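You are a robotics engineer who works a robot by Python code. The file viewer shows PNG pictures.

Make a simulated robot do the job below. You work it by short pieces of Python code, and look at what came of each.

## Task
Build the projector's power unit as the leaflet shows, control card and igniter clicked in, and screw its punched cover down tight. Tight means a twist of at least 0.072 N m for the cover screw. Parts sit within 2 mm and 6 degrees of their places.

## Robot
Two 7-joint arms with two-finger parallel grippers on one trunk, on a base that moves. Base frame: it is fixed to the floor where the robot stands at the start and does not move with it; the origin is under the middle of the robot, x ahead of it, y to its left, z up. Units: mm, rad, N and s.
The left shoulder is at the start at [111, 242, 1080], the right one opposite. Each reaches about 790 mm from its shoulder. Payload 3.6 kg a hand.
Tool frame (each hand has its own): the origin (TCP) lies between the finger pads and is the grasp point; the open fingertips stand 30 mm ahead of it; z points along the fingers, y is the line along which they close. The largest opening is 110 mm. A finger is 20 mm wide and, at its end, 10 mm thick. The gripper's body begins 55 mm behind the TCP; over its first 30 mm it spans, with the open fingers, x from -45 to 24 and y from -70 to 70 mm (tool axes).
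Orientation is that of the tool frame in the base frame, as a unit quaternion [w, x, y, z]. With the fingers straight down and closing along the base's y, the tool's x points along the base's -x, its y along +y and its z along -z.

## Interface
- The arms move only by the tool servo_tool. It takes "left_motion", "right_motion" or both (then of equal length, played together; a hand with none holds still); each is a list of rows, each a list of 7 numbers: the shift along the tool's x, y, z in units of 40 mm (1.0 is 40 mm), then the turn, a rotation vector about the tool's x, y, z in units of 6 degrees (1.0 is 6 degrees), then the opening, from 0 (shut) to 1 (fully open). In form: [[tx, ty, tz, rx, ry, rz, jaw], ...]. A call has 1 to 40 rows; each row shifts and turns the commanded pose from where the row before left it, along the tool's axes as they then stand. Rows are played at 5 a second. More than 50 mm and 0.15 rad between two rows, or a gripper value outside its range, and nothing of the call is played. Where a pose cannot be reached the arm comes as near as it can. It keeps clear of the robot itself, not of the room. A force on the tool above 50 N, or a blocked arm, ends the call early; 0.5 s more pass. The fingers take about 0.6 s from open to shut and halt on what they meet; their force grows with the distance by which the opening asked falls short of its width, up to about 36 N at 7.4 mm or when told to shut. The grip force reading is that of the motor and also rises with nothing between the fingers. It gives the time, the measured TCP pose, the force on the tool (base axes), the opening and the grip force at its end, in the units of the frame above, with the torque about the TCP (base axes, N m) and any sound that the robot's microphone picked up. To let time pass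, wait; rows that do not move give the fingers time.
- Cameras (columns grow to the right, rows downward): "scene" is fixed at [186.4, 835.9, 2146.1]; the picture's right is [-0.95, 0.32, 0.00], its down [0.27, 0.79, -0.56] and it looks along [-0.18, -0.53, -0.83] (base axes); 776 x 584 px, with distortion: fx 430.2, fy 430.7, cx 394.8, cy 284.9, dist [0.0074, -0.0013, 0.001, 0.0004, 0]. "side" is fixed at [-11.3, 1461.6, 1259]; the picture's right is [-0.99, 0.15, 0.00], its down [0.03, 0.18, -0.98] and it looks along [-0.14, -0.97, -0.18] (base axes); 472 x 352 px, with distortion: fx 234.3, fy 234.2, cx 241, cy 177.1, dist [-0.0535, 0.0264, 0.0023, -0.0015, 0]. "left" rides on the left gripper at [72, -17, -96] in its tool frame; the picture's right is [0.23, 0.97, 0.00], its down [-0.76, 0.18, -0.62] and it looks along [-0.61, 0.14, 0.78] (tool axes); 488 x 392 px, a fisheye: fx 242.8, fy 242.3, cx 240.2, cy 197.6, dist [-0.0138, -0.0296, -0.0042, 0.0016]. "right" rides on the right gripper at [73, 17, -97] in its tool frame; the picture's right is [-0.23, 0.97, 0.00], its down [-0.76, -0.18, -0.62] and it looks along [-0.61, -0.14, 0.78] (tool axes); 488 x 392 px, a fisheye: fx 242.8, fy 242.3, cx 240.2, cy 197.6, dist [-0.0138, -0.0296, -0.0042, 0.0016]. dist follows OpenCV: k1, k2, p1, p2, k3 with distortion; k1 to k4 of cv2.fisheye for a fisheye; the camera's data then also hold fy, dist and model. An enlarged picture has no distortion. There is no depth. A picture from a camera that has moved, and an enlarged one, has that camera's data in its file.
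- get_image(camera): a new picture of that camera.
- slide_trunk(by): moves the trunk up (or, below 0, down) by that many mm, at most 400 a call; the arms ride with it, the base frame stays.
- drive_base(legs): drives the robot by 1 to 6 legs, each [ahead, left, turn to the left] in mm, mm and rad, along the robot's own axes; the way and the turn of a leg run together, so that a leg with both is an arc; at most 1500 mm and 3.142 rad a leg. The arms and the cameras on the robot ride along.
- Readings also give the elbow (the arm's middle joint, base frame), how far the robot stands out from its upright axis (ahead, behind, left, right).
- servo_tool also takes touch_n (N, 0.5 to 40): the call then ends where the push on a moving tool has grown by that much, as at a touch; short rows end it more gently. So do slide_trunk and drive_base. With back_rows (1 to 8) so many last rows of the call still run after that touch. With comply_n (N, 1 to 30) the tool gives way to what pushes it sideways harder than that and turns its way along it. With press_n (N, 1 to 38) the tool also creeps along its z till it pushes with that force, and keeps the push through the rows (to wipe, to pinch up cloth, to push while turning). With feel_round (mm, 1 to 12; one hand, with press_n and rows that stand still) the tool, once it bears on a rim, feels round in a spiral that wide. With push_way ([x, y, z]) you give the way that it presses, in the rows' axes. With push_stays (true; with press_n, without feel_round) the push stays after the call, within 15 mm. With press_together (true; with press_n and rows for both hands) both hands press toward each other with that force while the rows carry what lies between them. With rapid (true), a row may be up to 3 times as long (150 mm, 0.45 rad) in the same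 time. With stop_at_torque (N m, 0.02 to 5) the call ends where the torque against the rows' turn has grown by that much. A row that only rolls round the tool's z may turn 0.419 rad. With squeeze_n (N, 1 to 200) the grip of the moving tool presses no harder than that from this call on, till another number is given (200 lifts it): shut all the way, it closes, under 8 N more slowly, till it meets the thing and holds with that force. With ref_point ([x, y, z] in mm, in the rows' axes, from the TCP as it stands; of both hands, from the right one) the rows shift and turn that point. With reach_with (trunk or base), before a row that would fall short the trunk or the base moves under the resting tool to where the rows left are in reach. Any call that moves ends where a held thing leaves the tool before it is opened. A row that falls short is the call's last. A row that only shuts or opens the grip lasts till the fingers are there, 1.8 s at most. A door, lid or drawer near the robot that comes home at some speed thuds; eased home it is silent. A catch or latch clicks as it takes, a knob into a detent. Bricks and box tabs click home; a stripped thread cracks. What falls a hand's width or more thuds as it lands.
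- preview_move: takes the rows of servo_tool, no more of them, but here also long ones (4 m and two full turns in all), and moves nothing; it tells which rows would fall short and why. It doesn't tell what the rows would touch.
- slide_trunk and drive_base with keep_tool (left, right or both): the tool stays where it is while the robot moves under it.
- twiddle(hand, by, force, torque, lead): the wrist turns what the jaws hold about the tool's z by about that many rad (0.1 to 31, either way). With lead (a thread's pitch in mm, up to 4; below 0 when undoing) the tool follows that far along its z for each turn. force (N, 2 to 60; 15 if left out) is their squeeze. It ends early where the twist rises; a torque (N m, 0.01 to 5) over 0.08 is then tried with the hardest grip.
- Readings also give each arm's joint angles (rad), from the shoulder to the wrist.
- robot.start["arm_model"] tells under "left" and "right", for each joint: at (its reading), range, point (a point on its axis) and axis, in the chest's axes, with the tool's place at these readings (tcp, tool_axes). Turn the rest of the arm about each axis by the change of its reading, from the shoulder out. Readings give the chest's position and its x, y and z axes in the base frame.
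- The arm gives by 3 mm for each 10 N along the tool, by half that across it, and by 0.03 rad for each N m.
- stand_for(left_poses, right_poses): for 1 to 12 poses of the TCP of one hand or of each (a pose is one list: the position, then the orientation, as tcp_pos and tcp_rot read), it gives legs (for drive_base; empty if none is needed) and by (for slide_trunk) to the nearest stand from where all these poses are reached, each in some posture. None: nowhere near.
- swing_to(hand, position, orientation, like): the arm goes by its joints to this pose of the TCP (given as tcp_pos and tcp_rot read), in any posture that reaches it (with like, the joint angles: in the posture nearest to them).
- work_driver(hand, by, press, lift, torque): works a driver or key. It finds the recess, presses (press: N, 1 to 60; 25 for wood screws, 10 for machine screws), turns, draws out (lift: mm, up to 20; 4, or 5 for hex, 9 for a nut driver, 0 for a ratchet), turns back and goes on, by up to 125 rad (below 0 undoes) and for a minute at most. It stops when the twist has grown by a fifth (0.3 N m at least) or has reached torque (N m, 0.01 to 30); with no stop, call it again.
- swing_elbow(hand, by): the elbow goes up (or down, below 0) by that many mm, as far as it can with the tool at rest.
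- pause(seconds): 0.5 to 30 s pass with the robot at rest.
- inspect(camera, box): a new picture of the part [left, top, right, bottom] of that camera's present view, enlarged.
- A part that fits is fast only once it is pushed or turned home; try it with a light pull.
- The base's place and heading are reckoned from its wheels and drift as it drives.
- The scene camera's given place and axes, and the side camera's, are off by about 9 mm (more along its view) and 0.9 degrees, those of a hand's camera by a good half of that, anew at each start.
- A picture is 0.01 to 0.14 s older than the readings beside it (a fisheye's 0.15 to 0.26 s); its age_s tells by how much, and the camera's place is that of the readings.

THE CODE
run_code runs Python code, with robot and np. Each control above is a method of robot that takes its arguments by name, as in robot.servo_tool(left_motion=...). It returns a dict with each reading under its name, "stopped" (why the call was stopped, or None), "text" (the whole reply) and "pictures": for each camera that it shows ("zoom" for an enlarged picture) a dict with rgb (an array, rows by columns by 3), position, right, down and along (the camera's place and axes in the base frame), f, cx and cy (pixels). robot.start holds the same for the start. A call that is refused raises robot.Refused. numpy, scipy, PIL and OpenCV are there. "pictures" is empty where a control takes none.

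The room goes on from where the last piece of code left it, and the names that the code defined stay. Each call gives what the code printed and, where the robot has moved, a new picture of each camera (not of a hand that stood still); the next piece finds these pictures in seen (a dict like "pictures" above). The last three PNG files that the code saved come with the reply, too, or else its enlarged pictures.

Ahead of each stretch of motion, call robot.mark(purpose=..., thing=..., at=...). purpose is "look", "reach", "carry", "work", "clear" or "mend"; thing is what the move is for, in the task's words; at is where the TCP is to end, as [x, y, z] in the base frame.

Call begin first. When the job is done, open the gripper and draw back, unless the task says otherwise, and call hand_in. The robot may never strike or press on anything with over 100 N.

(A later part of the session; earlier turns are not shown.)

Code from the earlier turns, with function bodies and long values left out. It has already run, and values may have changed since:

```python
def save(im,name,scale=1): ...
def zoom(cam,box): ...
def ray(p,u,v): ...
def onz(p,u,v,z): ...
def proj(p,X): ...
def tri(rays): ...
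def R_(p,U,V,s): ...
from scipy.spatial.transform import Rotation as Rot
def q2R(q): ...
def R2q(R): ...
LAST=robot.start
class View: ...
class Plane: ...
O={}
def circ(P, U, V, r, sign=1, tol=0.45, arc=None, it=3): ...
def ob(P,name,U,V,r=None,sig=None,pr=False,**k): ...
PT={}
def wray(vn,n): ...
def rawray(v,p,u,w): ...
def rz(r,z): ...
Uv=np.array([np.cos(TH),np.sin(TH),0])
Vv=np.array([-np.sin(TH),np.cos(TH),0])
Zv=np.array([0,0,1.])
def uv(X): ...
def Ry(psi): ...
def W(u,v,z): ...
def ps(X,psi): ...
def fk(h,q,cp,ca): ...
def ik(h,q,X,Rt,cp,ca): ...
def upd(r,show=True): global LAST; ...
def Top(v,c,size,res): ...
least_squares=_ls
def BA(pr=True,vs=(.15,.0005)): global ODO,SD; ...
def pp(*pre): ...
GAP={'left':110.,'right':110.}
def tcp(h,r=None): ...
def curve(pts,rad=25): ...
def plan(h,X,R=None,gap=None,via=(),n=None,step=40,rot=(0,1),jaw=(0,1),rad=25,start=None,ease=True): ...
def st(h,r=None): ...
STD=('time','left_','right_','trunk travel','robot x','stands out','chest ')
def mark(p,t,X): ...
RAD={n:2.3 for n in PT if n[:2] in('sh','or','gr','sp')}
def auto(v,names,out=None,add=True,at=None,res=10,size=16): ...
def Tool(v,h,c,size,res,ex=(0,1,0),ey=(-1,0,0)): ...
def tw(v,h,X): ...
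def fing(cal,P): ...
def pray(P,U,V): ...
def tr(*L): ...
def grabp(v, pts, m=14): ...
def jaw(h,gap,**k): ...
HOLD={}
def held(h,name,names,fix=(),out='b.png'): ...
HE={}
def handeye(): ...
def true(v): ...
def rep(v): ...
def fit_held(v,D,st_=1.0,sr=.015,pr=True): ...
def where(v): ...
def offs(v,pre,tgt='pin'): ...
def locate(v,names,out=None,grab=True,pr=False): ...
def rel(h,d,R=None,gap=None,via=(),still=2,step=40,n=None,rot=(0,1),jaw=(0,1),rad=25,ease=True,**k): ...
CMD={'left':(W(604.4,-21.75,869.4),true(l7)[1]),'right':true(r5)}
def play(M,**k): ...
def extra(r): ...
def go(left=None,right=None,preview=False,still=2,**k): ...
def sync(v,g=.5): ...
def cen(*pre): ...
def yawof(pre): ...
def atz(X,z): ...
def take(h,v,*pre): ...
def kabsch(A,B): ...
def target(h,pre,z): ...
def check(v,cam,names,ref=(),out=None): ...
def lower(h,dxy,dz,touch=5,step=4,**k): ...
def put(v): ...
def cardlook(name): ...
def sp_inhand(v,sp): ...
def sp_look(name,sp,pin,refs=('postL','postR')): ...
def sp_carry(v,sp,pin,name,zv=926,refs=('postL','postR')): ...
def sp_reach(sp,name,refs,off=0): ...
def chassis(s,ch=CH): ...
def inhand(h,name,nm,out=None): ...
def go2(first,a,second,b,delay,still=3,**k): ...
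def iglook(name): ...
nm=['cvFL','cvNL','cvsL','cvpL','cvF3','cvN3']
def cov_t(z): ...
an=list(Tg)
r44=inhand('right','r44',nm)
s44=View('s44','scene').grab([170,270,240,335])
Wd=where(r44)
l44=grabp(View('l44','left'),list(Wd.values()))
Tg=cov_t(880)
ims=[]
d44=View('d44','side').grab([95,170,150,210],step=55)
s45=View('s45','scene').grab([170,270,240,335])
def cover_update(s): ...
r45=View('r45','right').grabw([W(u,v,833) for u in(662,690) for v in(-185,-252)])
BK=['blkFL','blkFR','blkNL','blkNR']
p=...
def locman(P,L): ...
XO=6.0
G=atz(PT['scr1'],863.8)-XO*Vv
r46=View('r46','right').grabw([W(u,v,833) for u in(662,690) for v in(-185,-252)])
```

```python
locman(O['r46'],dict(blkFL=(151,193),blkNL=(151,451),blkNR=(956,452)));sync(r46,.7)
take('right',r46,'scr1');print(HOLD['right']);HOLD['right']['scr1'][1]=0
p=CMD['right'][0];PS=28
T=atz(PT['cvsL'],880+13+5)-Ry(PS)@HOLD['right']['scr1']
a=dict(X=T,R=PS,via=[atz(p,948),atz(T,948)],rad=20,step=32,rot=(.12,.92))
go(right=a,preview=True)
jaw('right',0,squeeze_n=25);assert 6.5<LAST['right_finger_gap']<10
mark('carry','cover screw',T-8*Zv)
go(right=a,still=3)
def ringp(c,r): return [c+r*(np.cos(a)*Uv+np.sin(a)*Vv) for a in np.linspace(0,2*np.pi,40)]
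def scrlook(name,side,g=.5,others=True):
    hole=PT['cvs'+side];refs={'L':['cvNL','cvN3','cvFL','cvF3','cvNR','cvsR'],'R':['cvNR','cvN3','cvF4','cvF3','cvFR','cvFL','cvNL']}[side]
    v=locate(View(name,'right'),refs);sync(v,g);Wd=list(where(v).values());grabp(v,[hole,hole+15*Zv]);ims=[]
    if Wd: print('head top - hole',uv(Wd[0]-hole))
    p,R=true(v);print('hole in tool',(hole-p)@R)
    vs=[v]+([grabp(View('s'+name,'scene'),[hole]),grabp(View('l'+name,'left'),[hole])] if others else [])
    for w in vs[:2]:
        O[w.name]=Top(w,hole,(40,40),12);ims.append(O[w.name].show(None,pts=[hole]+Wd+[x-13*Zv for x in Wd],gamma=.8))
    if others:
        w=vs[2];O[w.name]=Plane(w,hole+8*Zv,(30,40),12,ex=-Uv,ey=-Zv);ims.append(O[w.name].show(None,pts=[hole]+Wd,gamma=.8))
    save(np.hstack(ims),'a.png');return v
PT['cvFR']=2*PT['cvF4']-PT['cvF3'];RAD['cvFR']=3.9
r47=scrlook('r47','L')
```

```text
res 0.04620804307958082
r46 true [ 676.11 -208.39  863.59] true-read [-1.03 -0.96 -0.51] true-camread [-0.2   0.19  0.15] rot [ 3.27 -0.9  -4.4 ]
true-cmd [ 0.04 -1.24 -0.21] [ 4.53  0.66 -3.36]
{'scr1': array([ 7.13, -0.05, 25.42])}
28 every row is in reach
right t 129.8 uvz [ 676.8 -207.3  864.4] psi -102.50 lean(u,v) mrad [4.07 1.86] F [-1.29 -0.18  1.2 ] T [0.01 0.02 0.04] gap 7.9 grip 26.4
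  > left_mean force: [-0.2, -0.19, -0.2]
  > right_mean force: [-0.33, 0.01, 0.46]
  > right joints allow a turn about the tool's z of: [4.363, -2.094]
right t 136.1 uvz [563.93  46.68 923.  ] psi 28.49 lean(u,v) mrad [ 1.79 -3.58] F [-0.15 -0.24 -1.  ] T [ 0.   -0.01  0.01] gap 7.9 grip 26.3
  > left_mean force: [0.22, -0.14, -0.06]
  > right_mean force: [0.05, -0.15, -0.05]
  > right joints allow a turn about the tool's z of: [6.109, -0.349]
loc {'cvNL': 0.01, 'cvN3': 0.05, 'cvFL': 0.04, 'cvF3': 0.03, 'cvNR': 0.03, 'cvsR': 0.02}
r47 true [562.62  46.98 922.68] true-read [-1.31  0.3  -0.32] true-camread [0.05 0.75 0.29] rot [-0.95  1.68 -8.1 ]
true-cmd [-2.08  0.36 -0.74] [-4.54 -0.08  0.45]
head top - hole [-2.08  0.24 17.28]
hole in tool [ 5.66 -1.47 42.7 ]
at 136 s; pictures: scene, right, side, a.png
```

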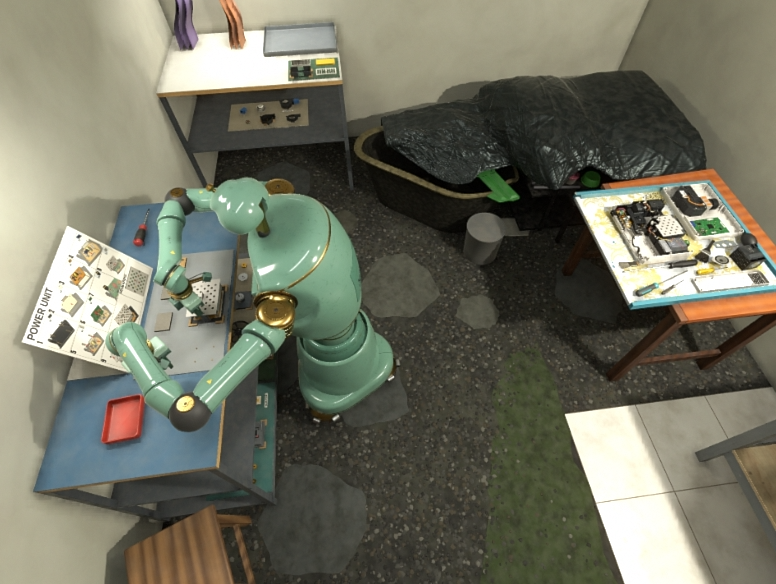

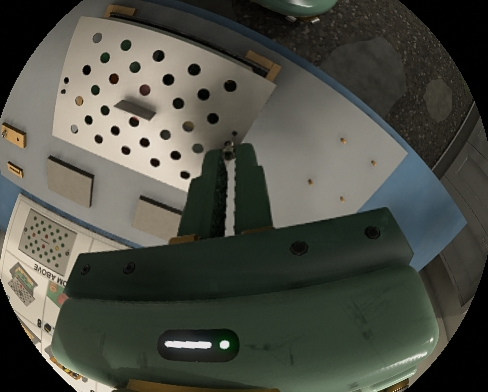

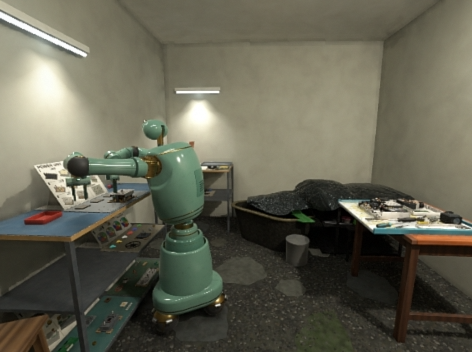

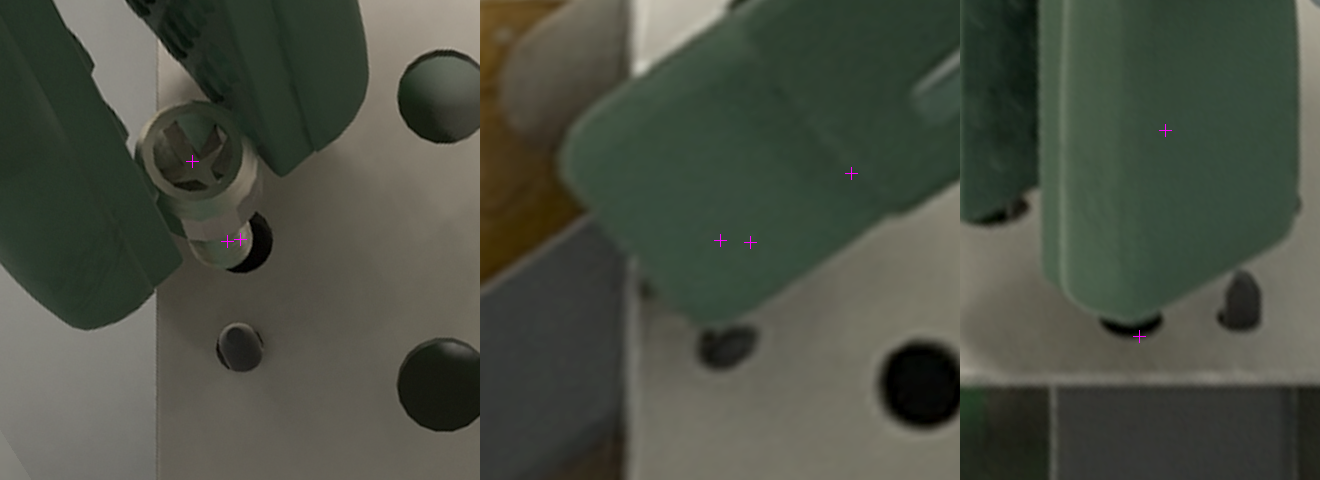

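```python
def tring(v,c,r): return [tw2(v,np.array(c)+r*np.array([np.cos(a),np.sin(a),0])) for a in np.linspace(0,2*np.pi,40)]
def tw2(v,X): p,R=true(v);return p+R@np.array(X,float)
def toolpic(v,z=25.4,c=(10,1),size=(24,28),res=24):
    p,R=true(v);return Plane(v,p+R@np.array([c[0],c[1],z]),size,res,ex=-R[:,1],ey=R[:,0])
P=toolpic(r47);O['t47']=P
a1=P.show(None,gamma=.55);a2=P.show(None,gamma=.55,lines=[tring(r47,(7.13,0,25.4),3.4),tring(r47,(7.13,0,29.2),4.5),tring(r47,(7.13,0,38.4),2)])
P=toolpic(r46);a3=P.show(None,gamma=.7,lines=[tring(r46,(7.13,0,25.4),3.4),tring(r46,(7.13,0,29.2),4.5)])
save(np.hstack([a1,a2,a3]),'a.png')
d47=View('d47','side').grab([95,175,135,205],step=40)
Plane(d47,W(560,42,885),(70,70),10,ex=-Uv,ey=-Zv).show('b.png',gamma=.7);
```

```text
at 136 s; pictures: a.png, b.png
```

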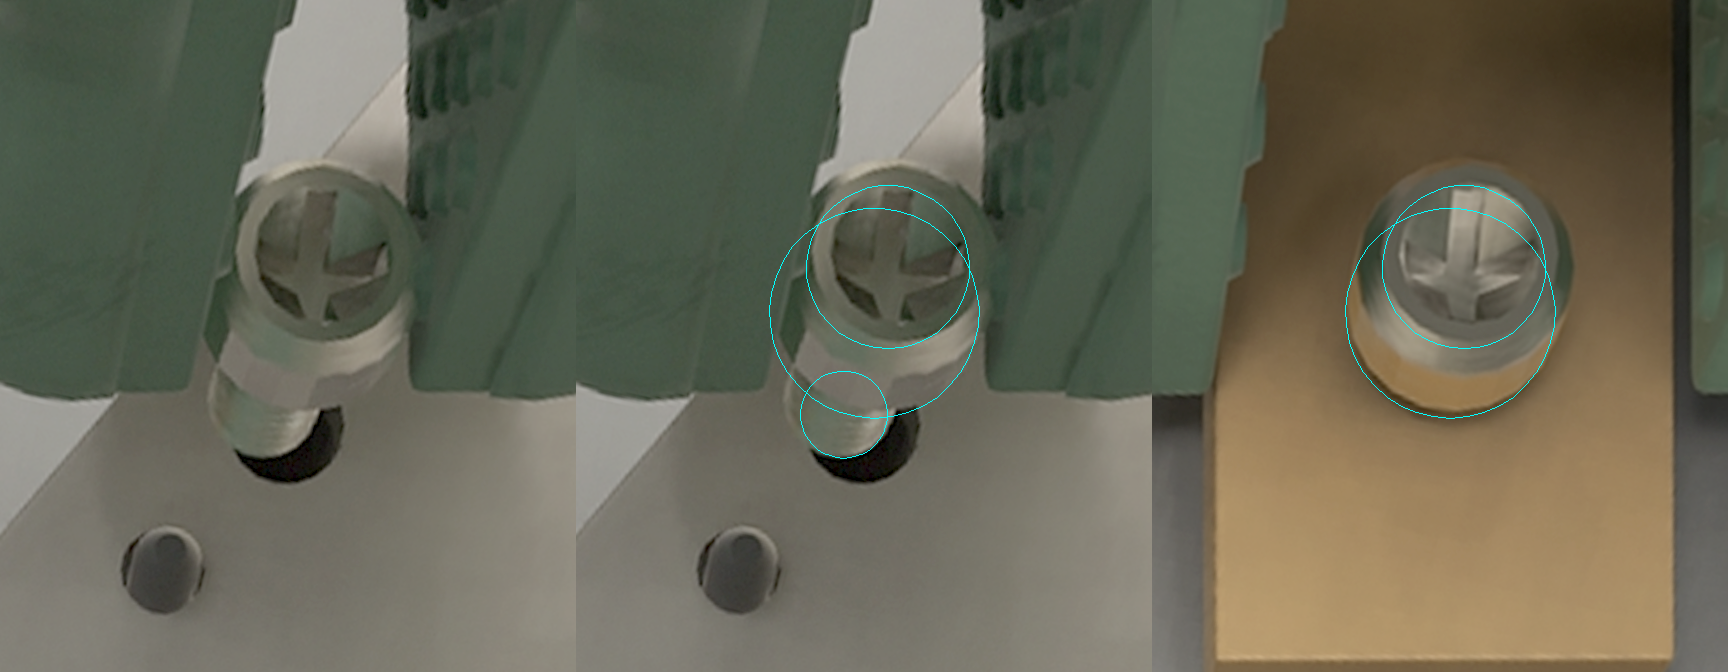

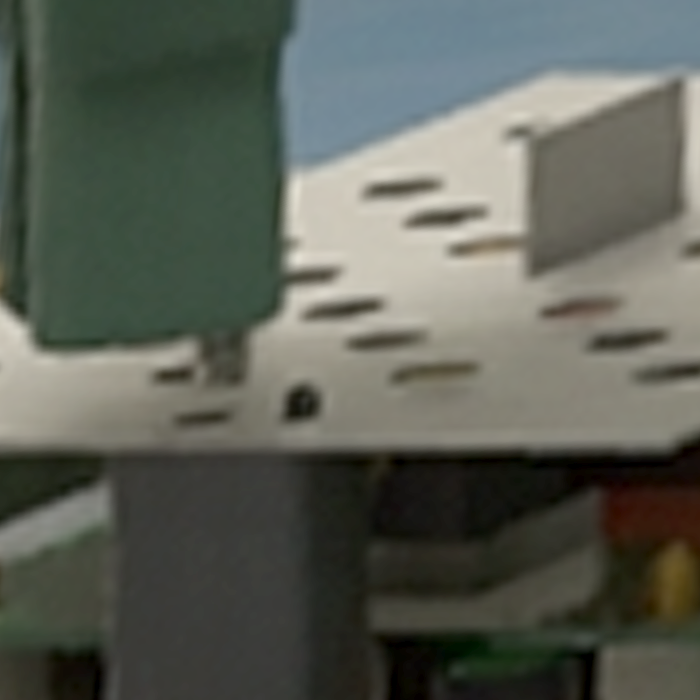

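```python
HOLD['right']={'scr1':np.array([7.1,-.1,24.4])}
R=true(r47)[1];d=R@np.array([-1.4,-1.65,0]);print(uv(d))
lower('right',d,4.2,touch=2.5,step=1.5)
def look2(name,side,g=.5,others=False):
    v=scrlook(name,side,g,others=others);P=toolpic(v,z=24.4,res=20);O['t'+name]=P
    hole=PT['cvs'+side];a=P.show(None,gamma=.55,pts=[hole])
    dv=View('d'+name,'side').grab([95,175,140,205],step=45)
    b=Plane(dv,hole+5*Zv,(56,56),10,ex=-Uv,ey=-Zv).show(None,gamma=.7)
    c=Top(v,hole,(40,40),14).show(None,gamma=.6,pts=[hole])
    save(np.hstack([a,c,b]),'a.png');return v
r48=look2('r48','L')
```

```text
[ 2.14 -0.35  0.  ]
right t 137.5 uvz [565.4   47.01 918.6 ] psi 28.49 lean(u,v) mrad [ 1.79 -3.58] F [-0.38 -0.6   0.3 ] T [-0.05 -0.    0.02] gap 7.9 grip 25.9
  > left_mean force: [0.34, 0.21, -0.19]
  > right_mean force: [-0.04, -0.09, 0.24]
  > right joints allow a turn about the tool's z of: [6.109, -0.349]
loc {'cvNL': 0.05, 'cvN3': 0.01, 'cvFL': 0.05, 'cvF3': 0.03, 'cvNR': 0.02, 'cvsR': 0.05}
r48 true [564.95  46.85 918.57] true-read [-0.44 -0.16 -0.03] true-camread [ 0.14  0.12 -0.32] rot [-0.75  2.35 -4.94]
true-cmd [-0.84  0.39 -0.28] [-2.05  0.62  3.38]
head top - hole [ 0.35  0.04 14.19]
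hole in tool [ 7.34  0.13 38.59]
at 138 s; pictures: scene, right, side, a.png
```

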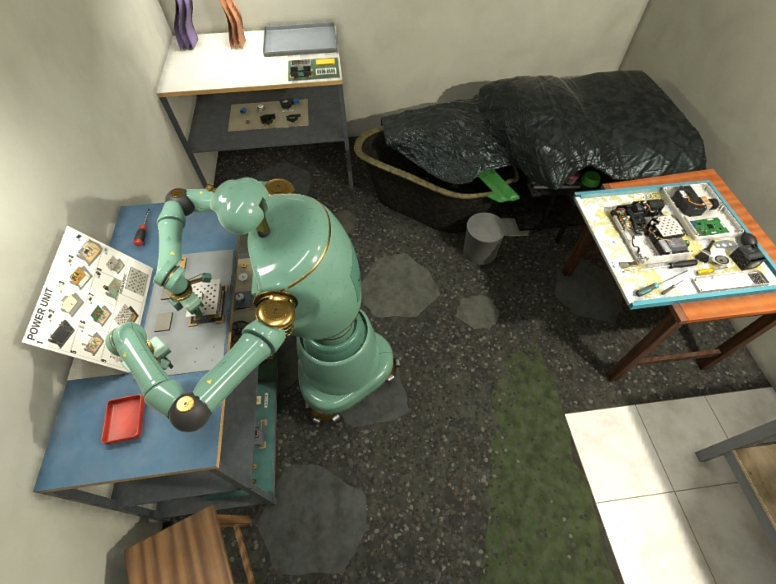

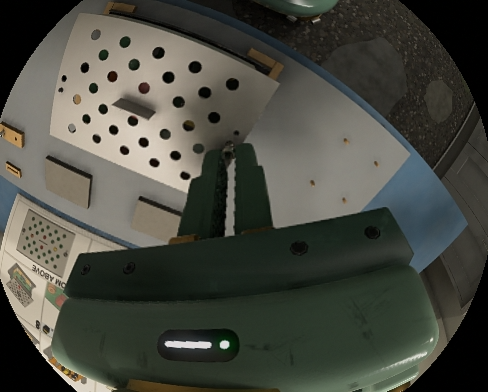

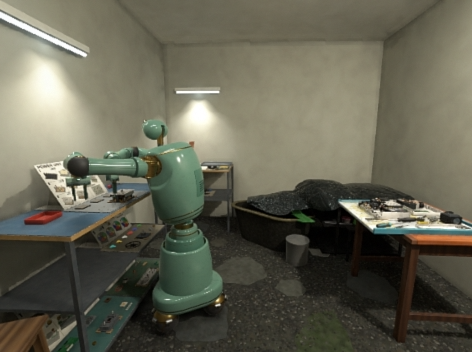

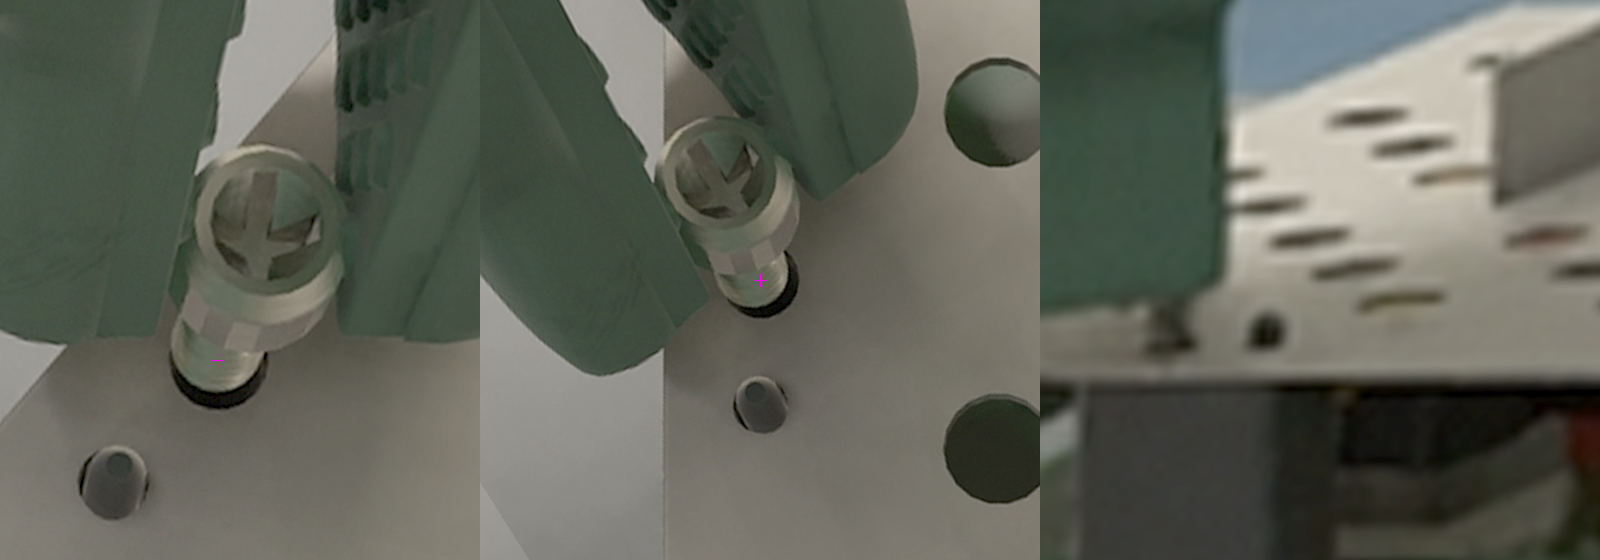

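```python
p=CMD['right'][0];R=true(r48)[1]
go(right=dict(X=p+R@np.array([.15,-.15,0])-7*Zv,step=1,ease=False),touch_n=3)
r49=look2('r49','L',g=0)
```

```text
right t 139.8 uvz [564.92  47.31 913.5 ] psi 28.49 lean(u,v) mrad [ 0.01 -4.47] F [-1.73 -0.99  1.1 ] T [-0.03  0.05 -0.03] gap 7.8 grip 26.4
STOPPED stopped in row 9 (right hand): the force on the tool changed by as much as was asked; the commanded pose now lies on the row's line, as far along as the tool got
  > right joints allow a turn about the tool's z of: [6.109, -0.349]
  > stopped in row 9 (right hand): the force on the tool changed by as much as was asked; the commanded pose now lies on the row's line, as far along as the tool got
loc {'cvNL': 0.04, 'cvN3': 0.03, 'cvFL': 0.05, 'cvF3': 0.03, 'cvNR': 0.02, 'cvsR': 0.07}
r49 true [564.14  46.57 912.77] true-read [-0.78 -0.74 -0.73] true-camread [-0.53  1.46 -0.37] rot [-1.65  0.17 -3.51]
true-cmd [-0.78 -0.74 -0.73] [-1.65  0.17 -3.51]
head top - hole [-0.45 -0.29  8.4 ]
hole in tool [ 6.54 -0.13 32.8 ]
at 140 s; pictures: scene, right, side, a.png
```

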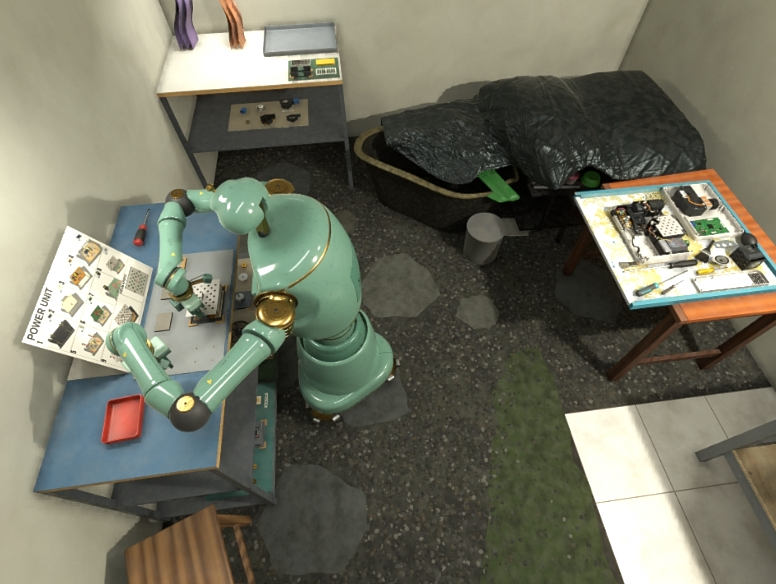

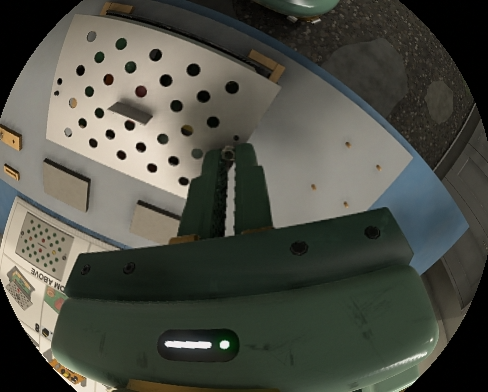

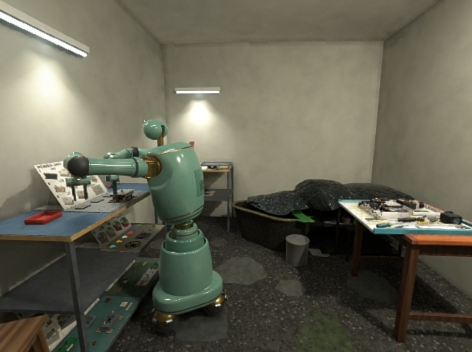

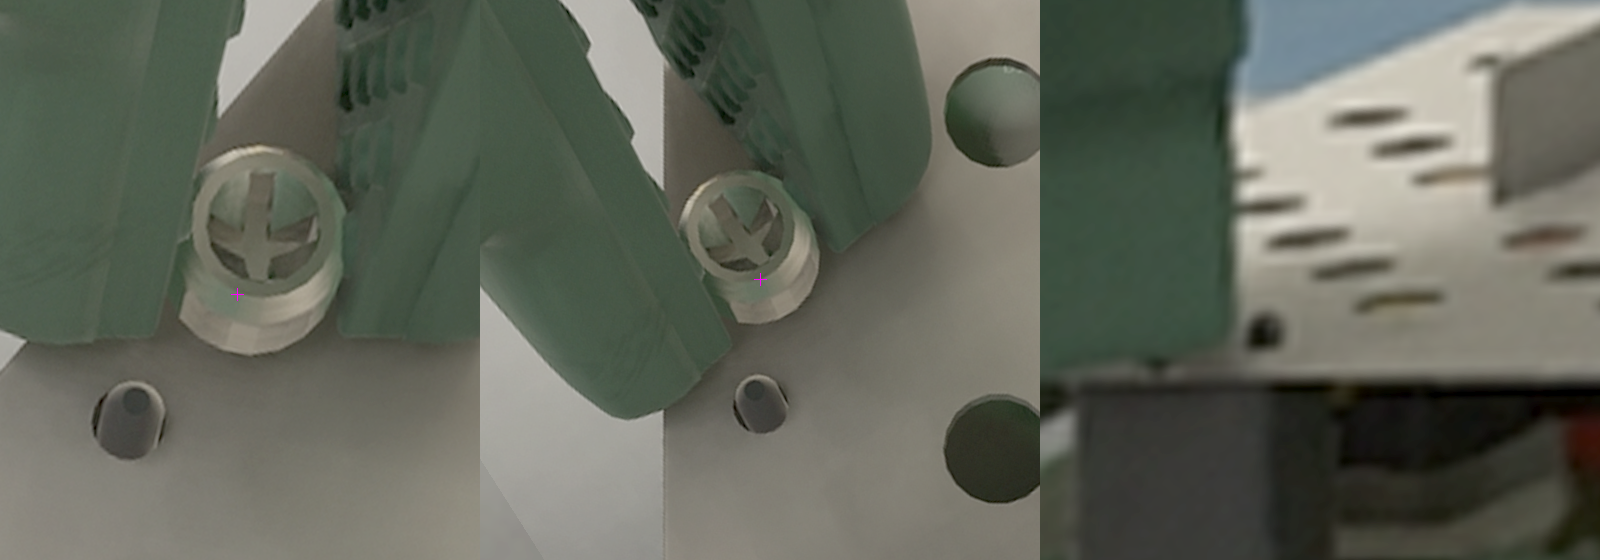

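```python
CMD['right']=true(r49);p=CMD['right'][0]
mark('work','cover screw',p-2*Zv)
go(right=dict(X=p-1.8*Zv+W(-.1,-.1,0),step=1,ease=False),touch_n=8,still=3)
r50=look2('r50','L',g=0)
```

```text
right t 140.9 uvz [564.92  47.31 913.4 ] psi 28.49 lean(u,v) mrad [ 0.01 -4.47] F [-1.38 -0.71  4.5 ] T [-0.05  0.07 -0.04] gap 7.8 grip 26.3
  > left_mean force: [0.14, 0.23, 0.15]
  > right_mean force: [-1.9, 0.04, 3.95]
  > right joints allow a turn about the tool's z of: [6.109, -0.349]
loc {'cvNL': 0.02, 'cvN3': 0.05, 'cvFL': 0.05, 'cvF3': 0.02, 'cvNR': 0.03, 'cvsR': 0.05}
r50 true [564.16  46.57 912.75] true-read [-0.76 -0.74 -0.65] true-camread [-0.61  1.44 -0.39] rot [-1.57  0.31 -3.91]
true-cmd [0.11 0.1  1.78] [ 0.09  0.14 -0.39]
head top - hole [-0.44 -0.28  8.38]
hole in tool [ 6.55 -0.14 32.78]
at 141 s; pictures: scene, side, a.png
```

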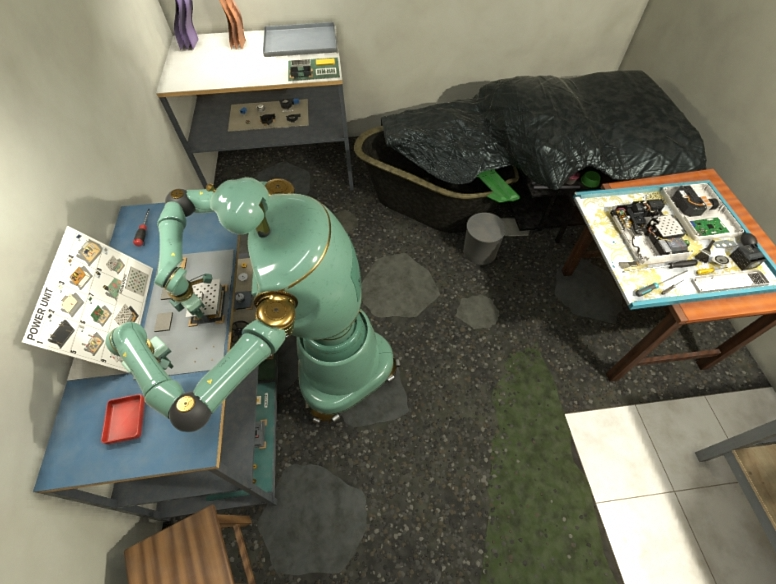

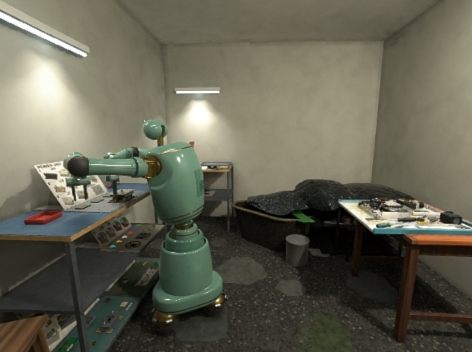

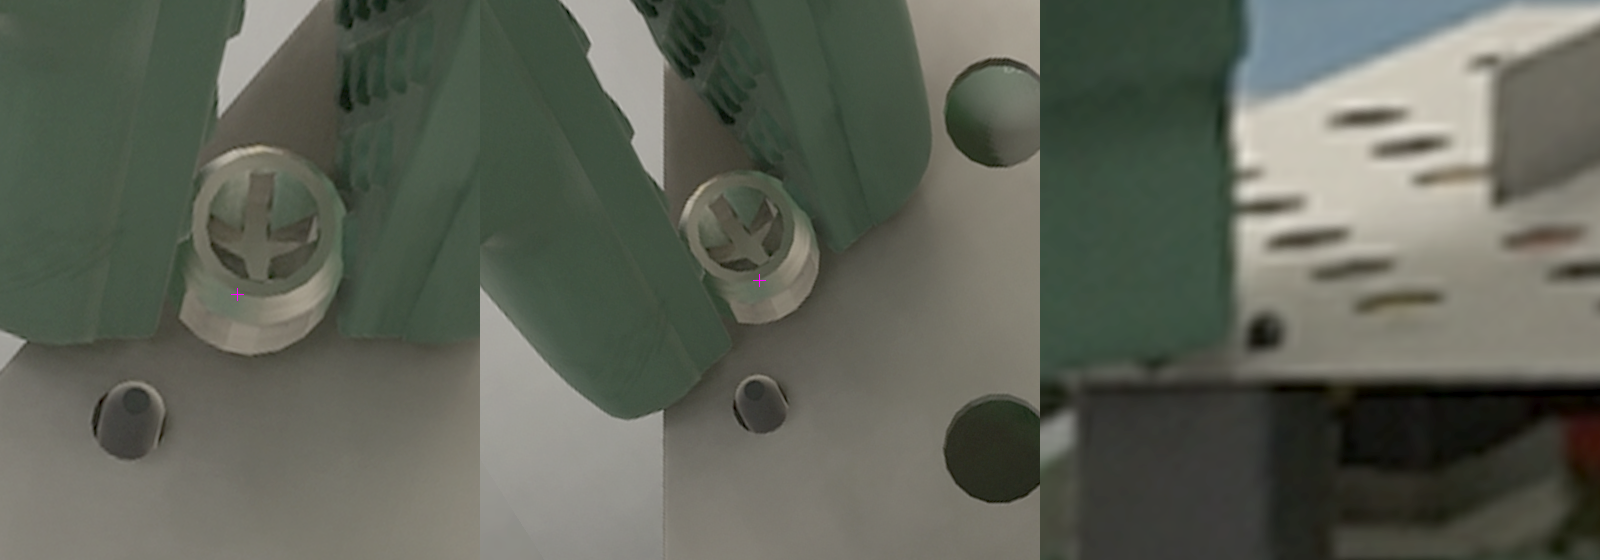

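```python
def play(M,quiet=False,**k):
    r=upd(robot.servo_tool(**{h+'_motion':np.array(m).tolist() for h,m in M.items()},**k),False)
    for h,m in M.items():
        GAP[h]=float(m[-1][6])*110;p,R=CMD[h];c=np.array(k.get('ref_point',[0,0,0]),float);p=p+R@c
        if not quiet: st(h)
        for row in np.array(m): p=p+R@row[:3]*40;R=R@Rot.from_rotvec(row[3:6]*6,degrees=True).as_matrix()
        CMD[h]=tcp(h) if (r['stopped'] or 'press_n' in k or 'comply_n' in k) else (p-R@c,R)
    if not quiet: extra(r)
    else:
        for l in r['text'].split('\n'):
            if not l.startswith(STD) and 'allow' not in l: print('  >',l)
    return r
REF=[6.55,-.1,27]
def twist(r=None):
    r=r or LAST;p,R=tcp('right',r);F=np.array(r['right_force']);T=np.array(r['right_wrist_torque'])
    return float((T-np.cross(R@np.array(REF)/1e3,F))[2])
def turn_rows(deg,n,j,dz=0): return [[0,0,dz/40/n,0,0,deg/6/n,j]]*n
play({'right':turn_rows(82,6,0,.18)+[[0]*7]*2},ref_point=REF,stop_at_torque=.12);print(twist())
r51=look2('r51','L',g=0)
```

```text
right t 142.7 uvz [564.53  37.91 912.  ] psi -53.49 lean(u,v) mrad [-2.93 -3.38] F [-3.02 -0.25  0.7 ] T [-0.06  0.05 -0.02] gap 7.8 grip 26.3
  > left_mean force: [-0.41, 0.12, 0.11]
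  > right_mean force: [-2.07, -2.09, 1.57]
  > right joints allow a turn about the tool's z of: [4.712, -1.745]
-0.0337688502871132
loc {'cvNL': 0.04, 'cvN3': 0.06, 'cvNR': 0.06}
r51 true [564.59  37.81 913.64] true-read [ 0.06 -0.1   1.64] true-camread [-0.26  0.98  0.76] rot [-0.33  0.88 -2.82]
true-cmd [ 0.46 -0.06  2.79] [2.43 3.64 1.06]
head top - hole [-0.18  0.32  9.24]
hole in tool [ 6.75 -0.18 33.64]
at 143 s; pictures: scene, right, side, a.png
```

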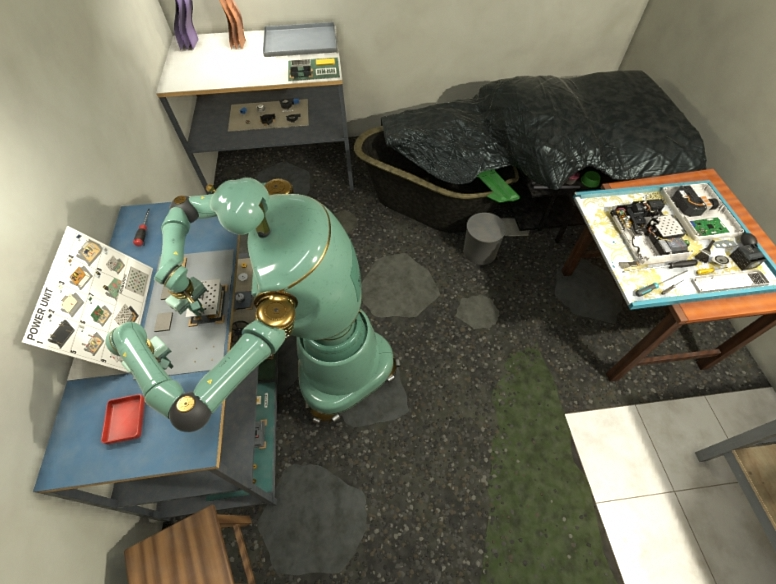

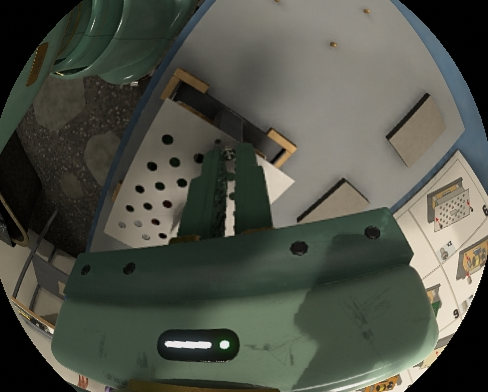

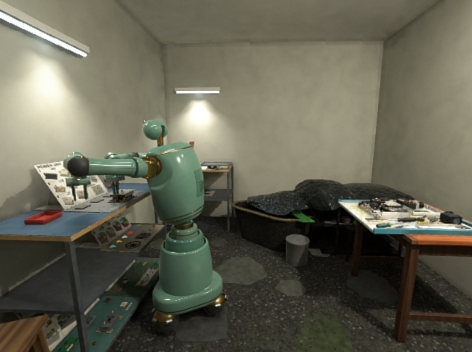

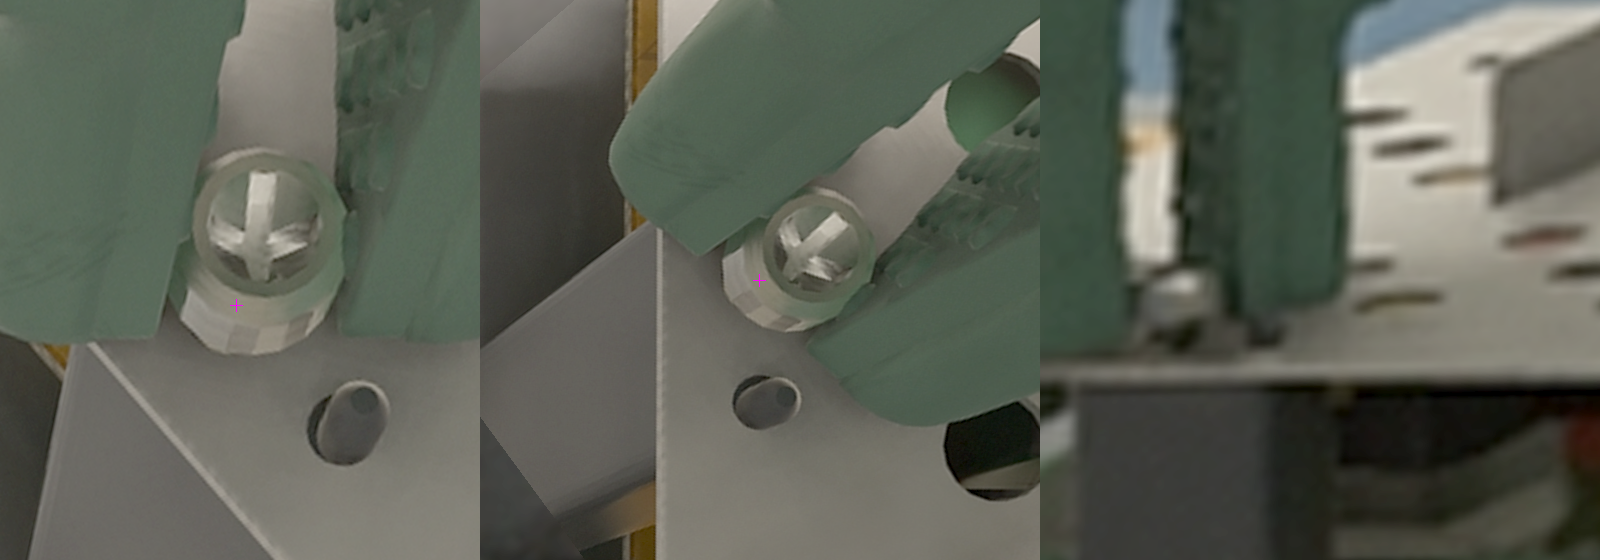

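```python
def cover_grid():
    c=(PT['cvsL']+PT['cvsR'])/2;ev=(PT['cvsL']-PT['cvsR'])/130;eu=np.cross(ev,Zv);G=[]
    for u in(-36,-24,-12,0,12,24,36):
        for v in((48,24,0,-24,-48) if abs(u) in(12,36) else(36,12,-12,-36) if u else(36,-36)):
            n='h%d_%d'%(u,v);PT[n]=c+u*eu+v*ev;RAD[n]=3.9;G.append(n)
    return G
GRID=cover_grid()
def loc_cover(name):
    import io,contextlib
    v=View(name,'right');p,R=true(v);oc=HE['right'][0];L=[]
    for n in GRID:
        X=(PT[n]-p)@R
        if X[0]>16 or (abs(X[1]+3)>32 and X[0]>-45): L.append((np.hypot(X[0],X[1]),n))
    nn=[n for _,n in sorted(L)][:16:2]+[n for _,n in sorted(L)][-1:]
    with contextlib.redirect_stdout(io.StringIO()) as so: locate(v,nn)
    return v,len(getattr(v,'D',[]))
def look3(name,side):
    v,n=loc_cover(name);hole=PT['cvs'+side];p,R=true(v);print(n,'refs; hole in tool',(hole-p)@R,'true-cmd',uv(p-CMD['right'][0]));grabp(v,[hole],m=30)
    P=Top(v,hole,(28,28),20);O[name]=P
    a=P.show(None,gamma=.6,pts=[hole+k*Zv for k in(0,4,6,8)])
    dv=View('d'+name,'side').grab([95,175,140,205],step=45)
    b=Plane(dv,hole+5*Zv,(56,56),10,ex=-Uv,ey=-Zv).show(None,gamma=.7)
    w=grabp(View('l'+name,'left'),[hole]);c=Plane(w,hole+5*Zv,(30,35),16,ex=-Uv,ey=-Zv).show(None,gamma=.7)
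    save(np.hstack([a,b,c]),'a.png');return v
TURN={'L':82,'R':0}
def stroke(side,deg=82,push=.8,sq=15,tq=.09,shift=(0,0,0)):
    j=15/110;d=np.array(shift,float)@CMD['right'][1]/40
    play({'right':[[0,0,0,0,0,0,j]]+([[*d,0,0,0,j]] if np.any(d) else [])+turn_rows(-deg,4,j,-push)+[[0]*6+[j],[0]*7]},quiet=True,ref_point=REF,squeeze_n=sq)
    g=LAST['right_finger_gap'];F0=uv(LAST['right_force']);t0=twist();z0=tcp('right')[0][2]
    if not 6.5<g<10 or LAST['stopped']: print('bad grip',g);return False
    r=play({'right':turn_rows(deg,4,0,push)},quiet=True,ref_point=REF,stop_at_torque=tq);TURN[side]+=deg
    print('t',r['time'],'turned',TURN[side],'gap',g,r['right_finger_gap'],'z',z0,tcp('right')[0][2],'F',F0,uv(r['right_force']),'twist %.3f %.3f'%(t0,twist()))
    return not r['stopped']
for i in range(3):
    if not stroke('L'): break
r52=look3('r52','L')
```

```text
Traceback (most recent call last):
  File "code65", line 36, in <module>
    if not stroke('L'): break
           ~~~~~~^^^^^
  File "code65", line 29, in stroke
    play({'right':[[0,0,0,0,0,0,j]]+([[*d,0,0,0,j]] if np.any(d) else [])+turn_rows(-deg,4,j,-push)+[[0]*6+[j],[0]*7]},quiet=True,ref_point=REF,squeeze_n=sq)
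    ~~~~^^^^^^^^^^^^^^^^^^^^^^^^^^^^^^^^^^^^^^^^^^^^^^^^^^^^^^^^^^^^^^^^^^^^^^^^^^^^^^^^^^^^^^^^^^^^^^^^^^^^^^^^^^^^^^^^^^^^^^^^^^^^^^^^^^^^^^^^^^^^^^^^^^^^^
  File "code64", line 3, in play
    r=upd(robot.servo_tool(**{h+'_motion':np.array(m).tolist() for h,m in M.items()},**k),False)
          ~~~~~~~~~~~~~~~~^^^^^^^^^^^^^^^^^^^^^^^^^^^^^^^^^^^^^^^^^^^^^^^^^^^^^^^^^^^^^^^
Refused: row 2 steps farther than a row can; nothing moved
at 143 s; pictures: scene, side
```

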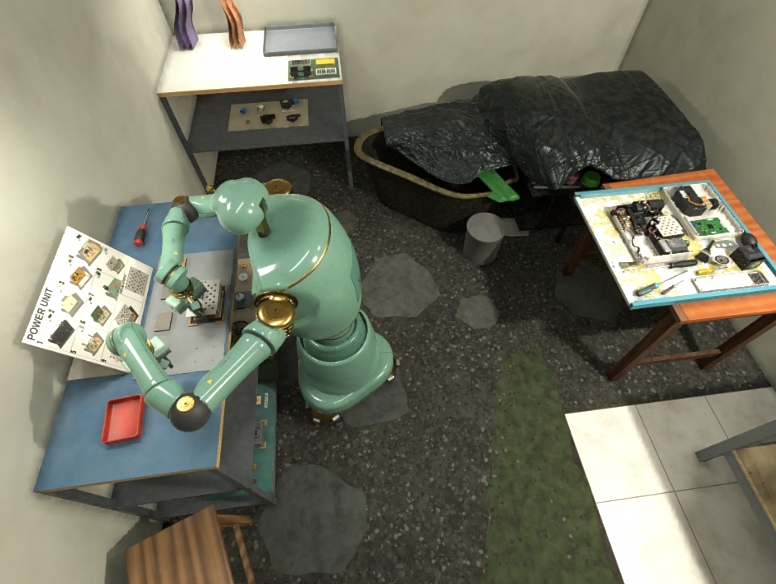

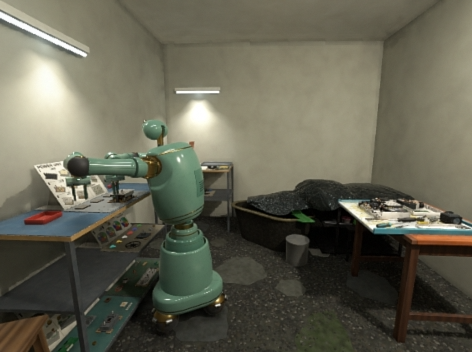

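```python
NR=6
def stroke(side,deg=82,push=.8,sq=15,tq=.09,shift=(0,0,0)):
    j=15/110;d=np.array(shift,float)@CMD['right'][1]/40
    play({'right':[[0,0,0,0,0,0,j]]+([[*d,0,0,0,j]] if np.any(d) else [])+turn_rows(-deg,NR,j,-push)+[[0]*7]},quiet=True,ref_point=REF,squeeze_n=sq)
    g=LAST['right_finger_gap'];F0=uv(LAST['right_force']);t0=twist();z0=tcp('right')[0][2]
    if not 6.5<g<10 or LAST['stopped']: print('bad grip',g);return False
    r=play({'right':turn_rows(deg,NR,0,push)},quiet=True,ref_point=REF,stop_at_torque=tq);TURN[side]+=deg
    print('t',r['time'],'turned',TURN[side],'gap',g,r['right_finger_gap'],'z',z0,tcp('right')[0][2],'F',F0,uv(r['right_force']),'twist %.3f %.3f'%(t0,twist()))
    return not r['stopped']
for i in range(3):
    if not stroke('L'): break
r52=look3('r52','L')
```

```text
t 147.3 turned 164 gap 7.9 7.9 z 911.1 910.8 F [-1.4   0.31 -0.6 ] [ 0.53 -1.01  1.1 ] twist -0.002 0.007
t 151.7 turned 246 gap 8.0 7.9 z 912.0 912.8 F [-1.79 -0.7   1.  ] [-4.4   0.47  3.2 ] twist 0.005 0.044
t 157.3 turned 328 gap 7.9 7.9 z 911.3 911.4 F [-1.27  0.64 -0.5 ] [-1.21 -0.57 -0.2 ] twist -0.021 -0.008
7 refs; hole in tool [ 7.38  0.01 30.85] true-cmd [ 0.98 -0.26  0.03]
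at 157 s; pictures: scene, side, a.png
```

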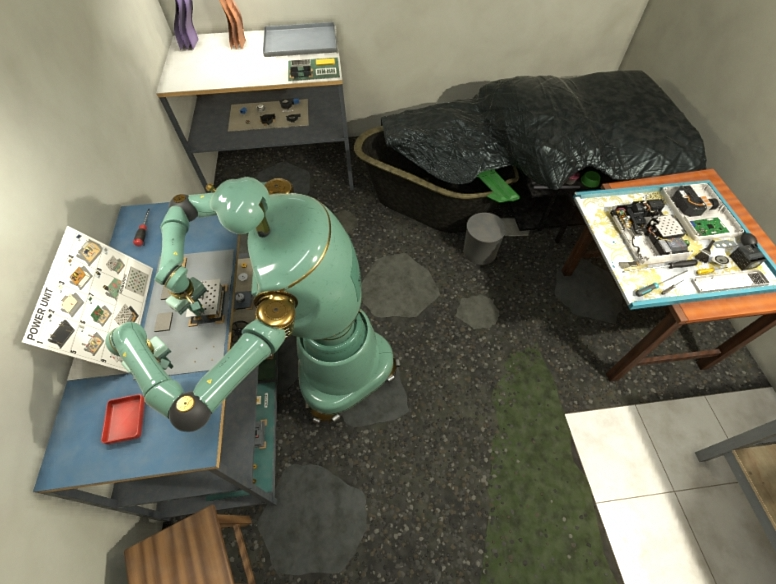

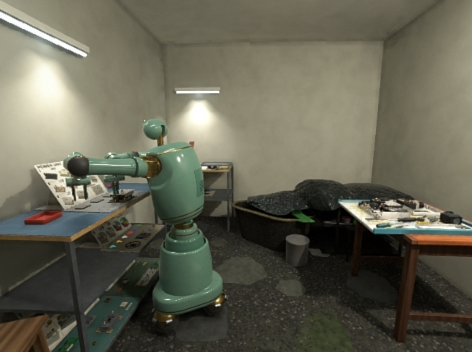

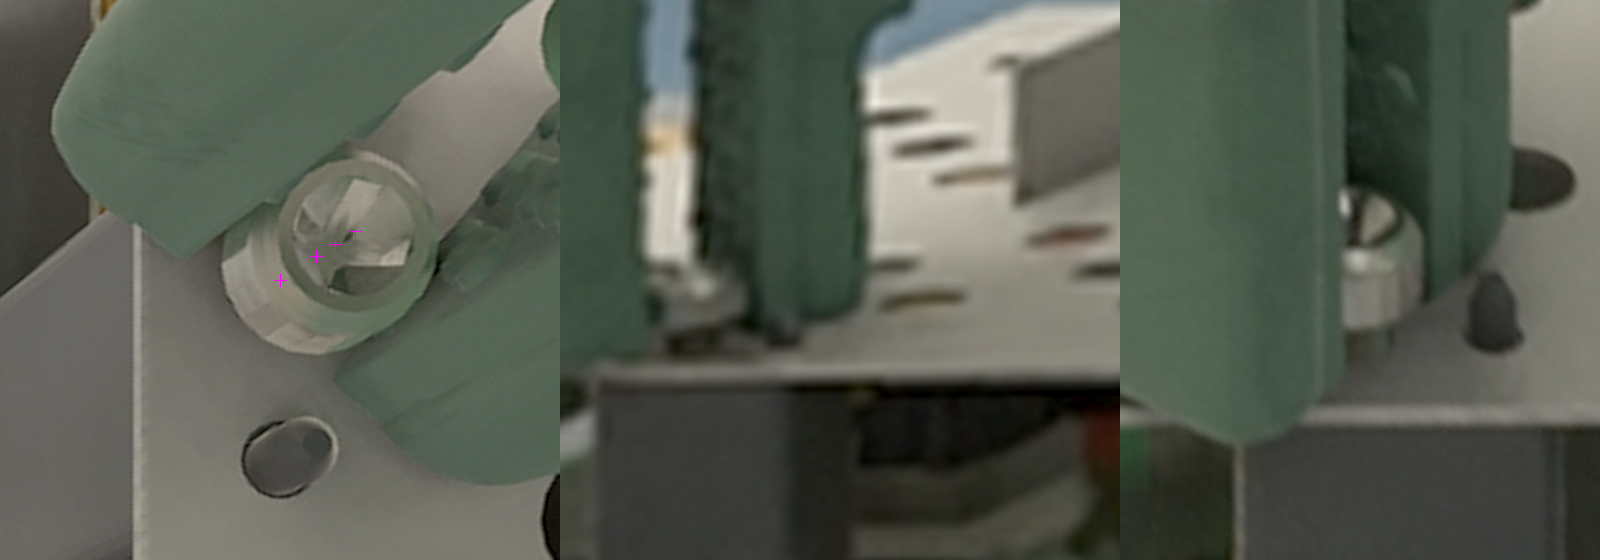

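```python
for i in range(12):
    if not stroke('L',push=.6): break
r53=look3('r53','L')
```

```text
t 161.6 turned 410 gap 8.0 7.9 z 911.5 911.7 F [-1.65  2.4   0.6 ] [ 1.05 -2.43  0.9 ] twist -0.001 0.022
t 166.4 turned 492 gap 8.2 8.2 z 911.9 911.9 F [-1.1  -0.14  0.5 ] [-0.57 -3.91  1.9 ] twist 0.014 -0.002
t 171.6 turned 574 gap 8.1 8.1 z 911.8 911.0 F [ 0.55 -1.11  0.1 ] [-0.05 -1.65  1.1 ] twist 0.032 0.012
t 176.1 turned 656 gap 8.1 8.0 z 910.9 912.3 F [-1.91 -0.62  1.9 ] [-2.79 -0.82 -0.4 ] twist -0.005 0.054
t 180.5 turned 738 gap 8.0 8.0 z 912.2 910.6 F [-1.2   1.27  0.8 ] [-0.91 -1.43  0.  ] twist -0.018 -0.021
t 185.4 turned 820 gap 8.1 8.1 z 912.0 911.0 F [1.87 2.66 1.1 ] [ 0.78 -3.1   1.8 ] twist -0.026 0.018
t 190.1 turned 902 gap 7.9 7.9 z 911.6 911.6 F [0.45 2.15 0.  ] [ 1.11 -1.8   0.6 ] twist -0.001 0.026
t 194.6 turned 984 gap 8.3 8.1 z 911.5 911.6 F [-0.1  -0.94  0.  ] [-0.16  0.27  1.7 ] twist 0.026 0.011
t 199.1 turned 1066 gap 8.1 8.0 z 910.8 912.3 F [ 0.3   0.99 -0.1 ] [-0.2  -1.89  1.2 ] twist 0.023 -0.000
t 203.4 turned 1148 gap 8.4 7.8 z 909.4 911.8 F [1.51 1.05 1.6 ] [ 0.55 -2.03 -0.1 ] twist -0.022 -0.018
t 207.5 turned 1230 gap 8.1 7.8 z 912.8 911.1 F [0.24 1.69 0.9 ] [-0.48  0.3   3.4 ] twist 0.027 -0.010
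t 213.0 turned 1312 gap 7.9 7.8 z 912.7 913.2 F [0.84 0.39 2.2 ] [ 0.3  -4.64  1.5 ] twist -0.002 0.008
7 refs; hole in tool [ 8.14  0.09 30.76] true-cmd [ 1.48 -0.81 -0.06]
at 213 s; pictures: scene, side, a.png
```

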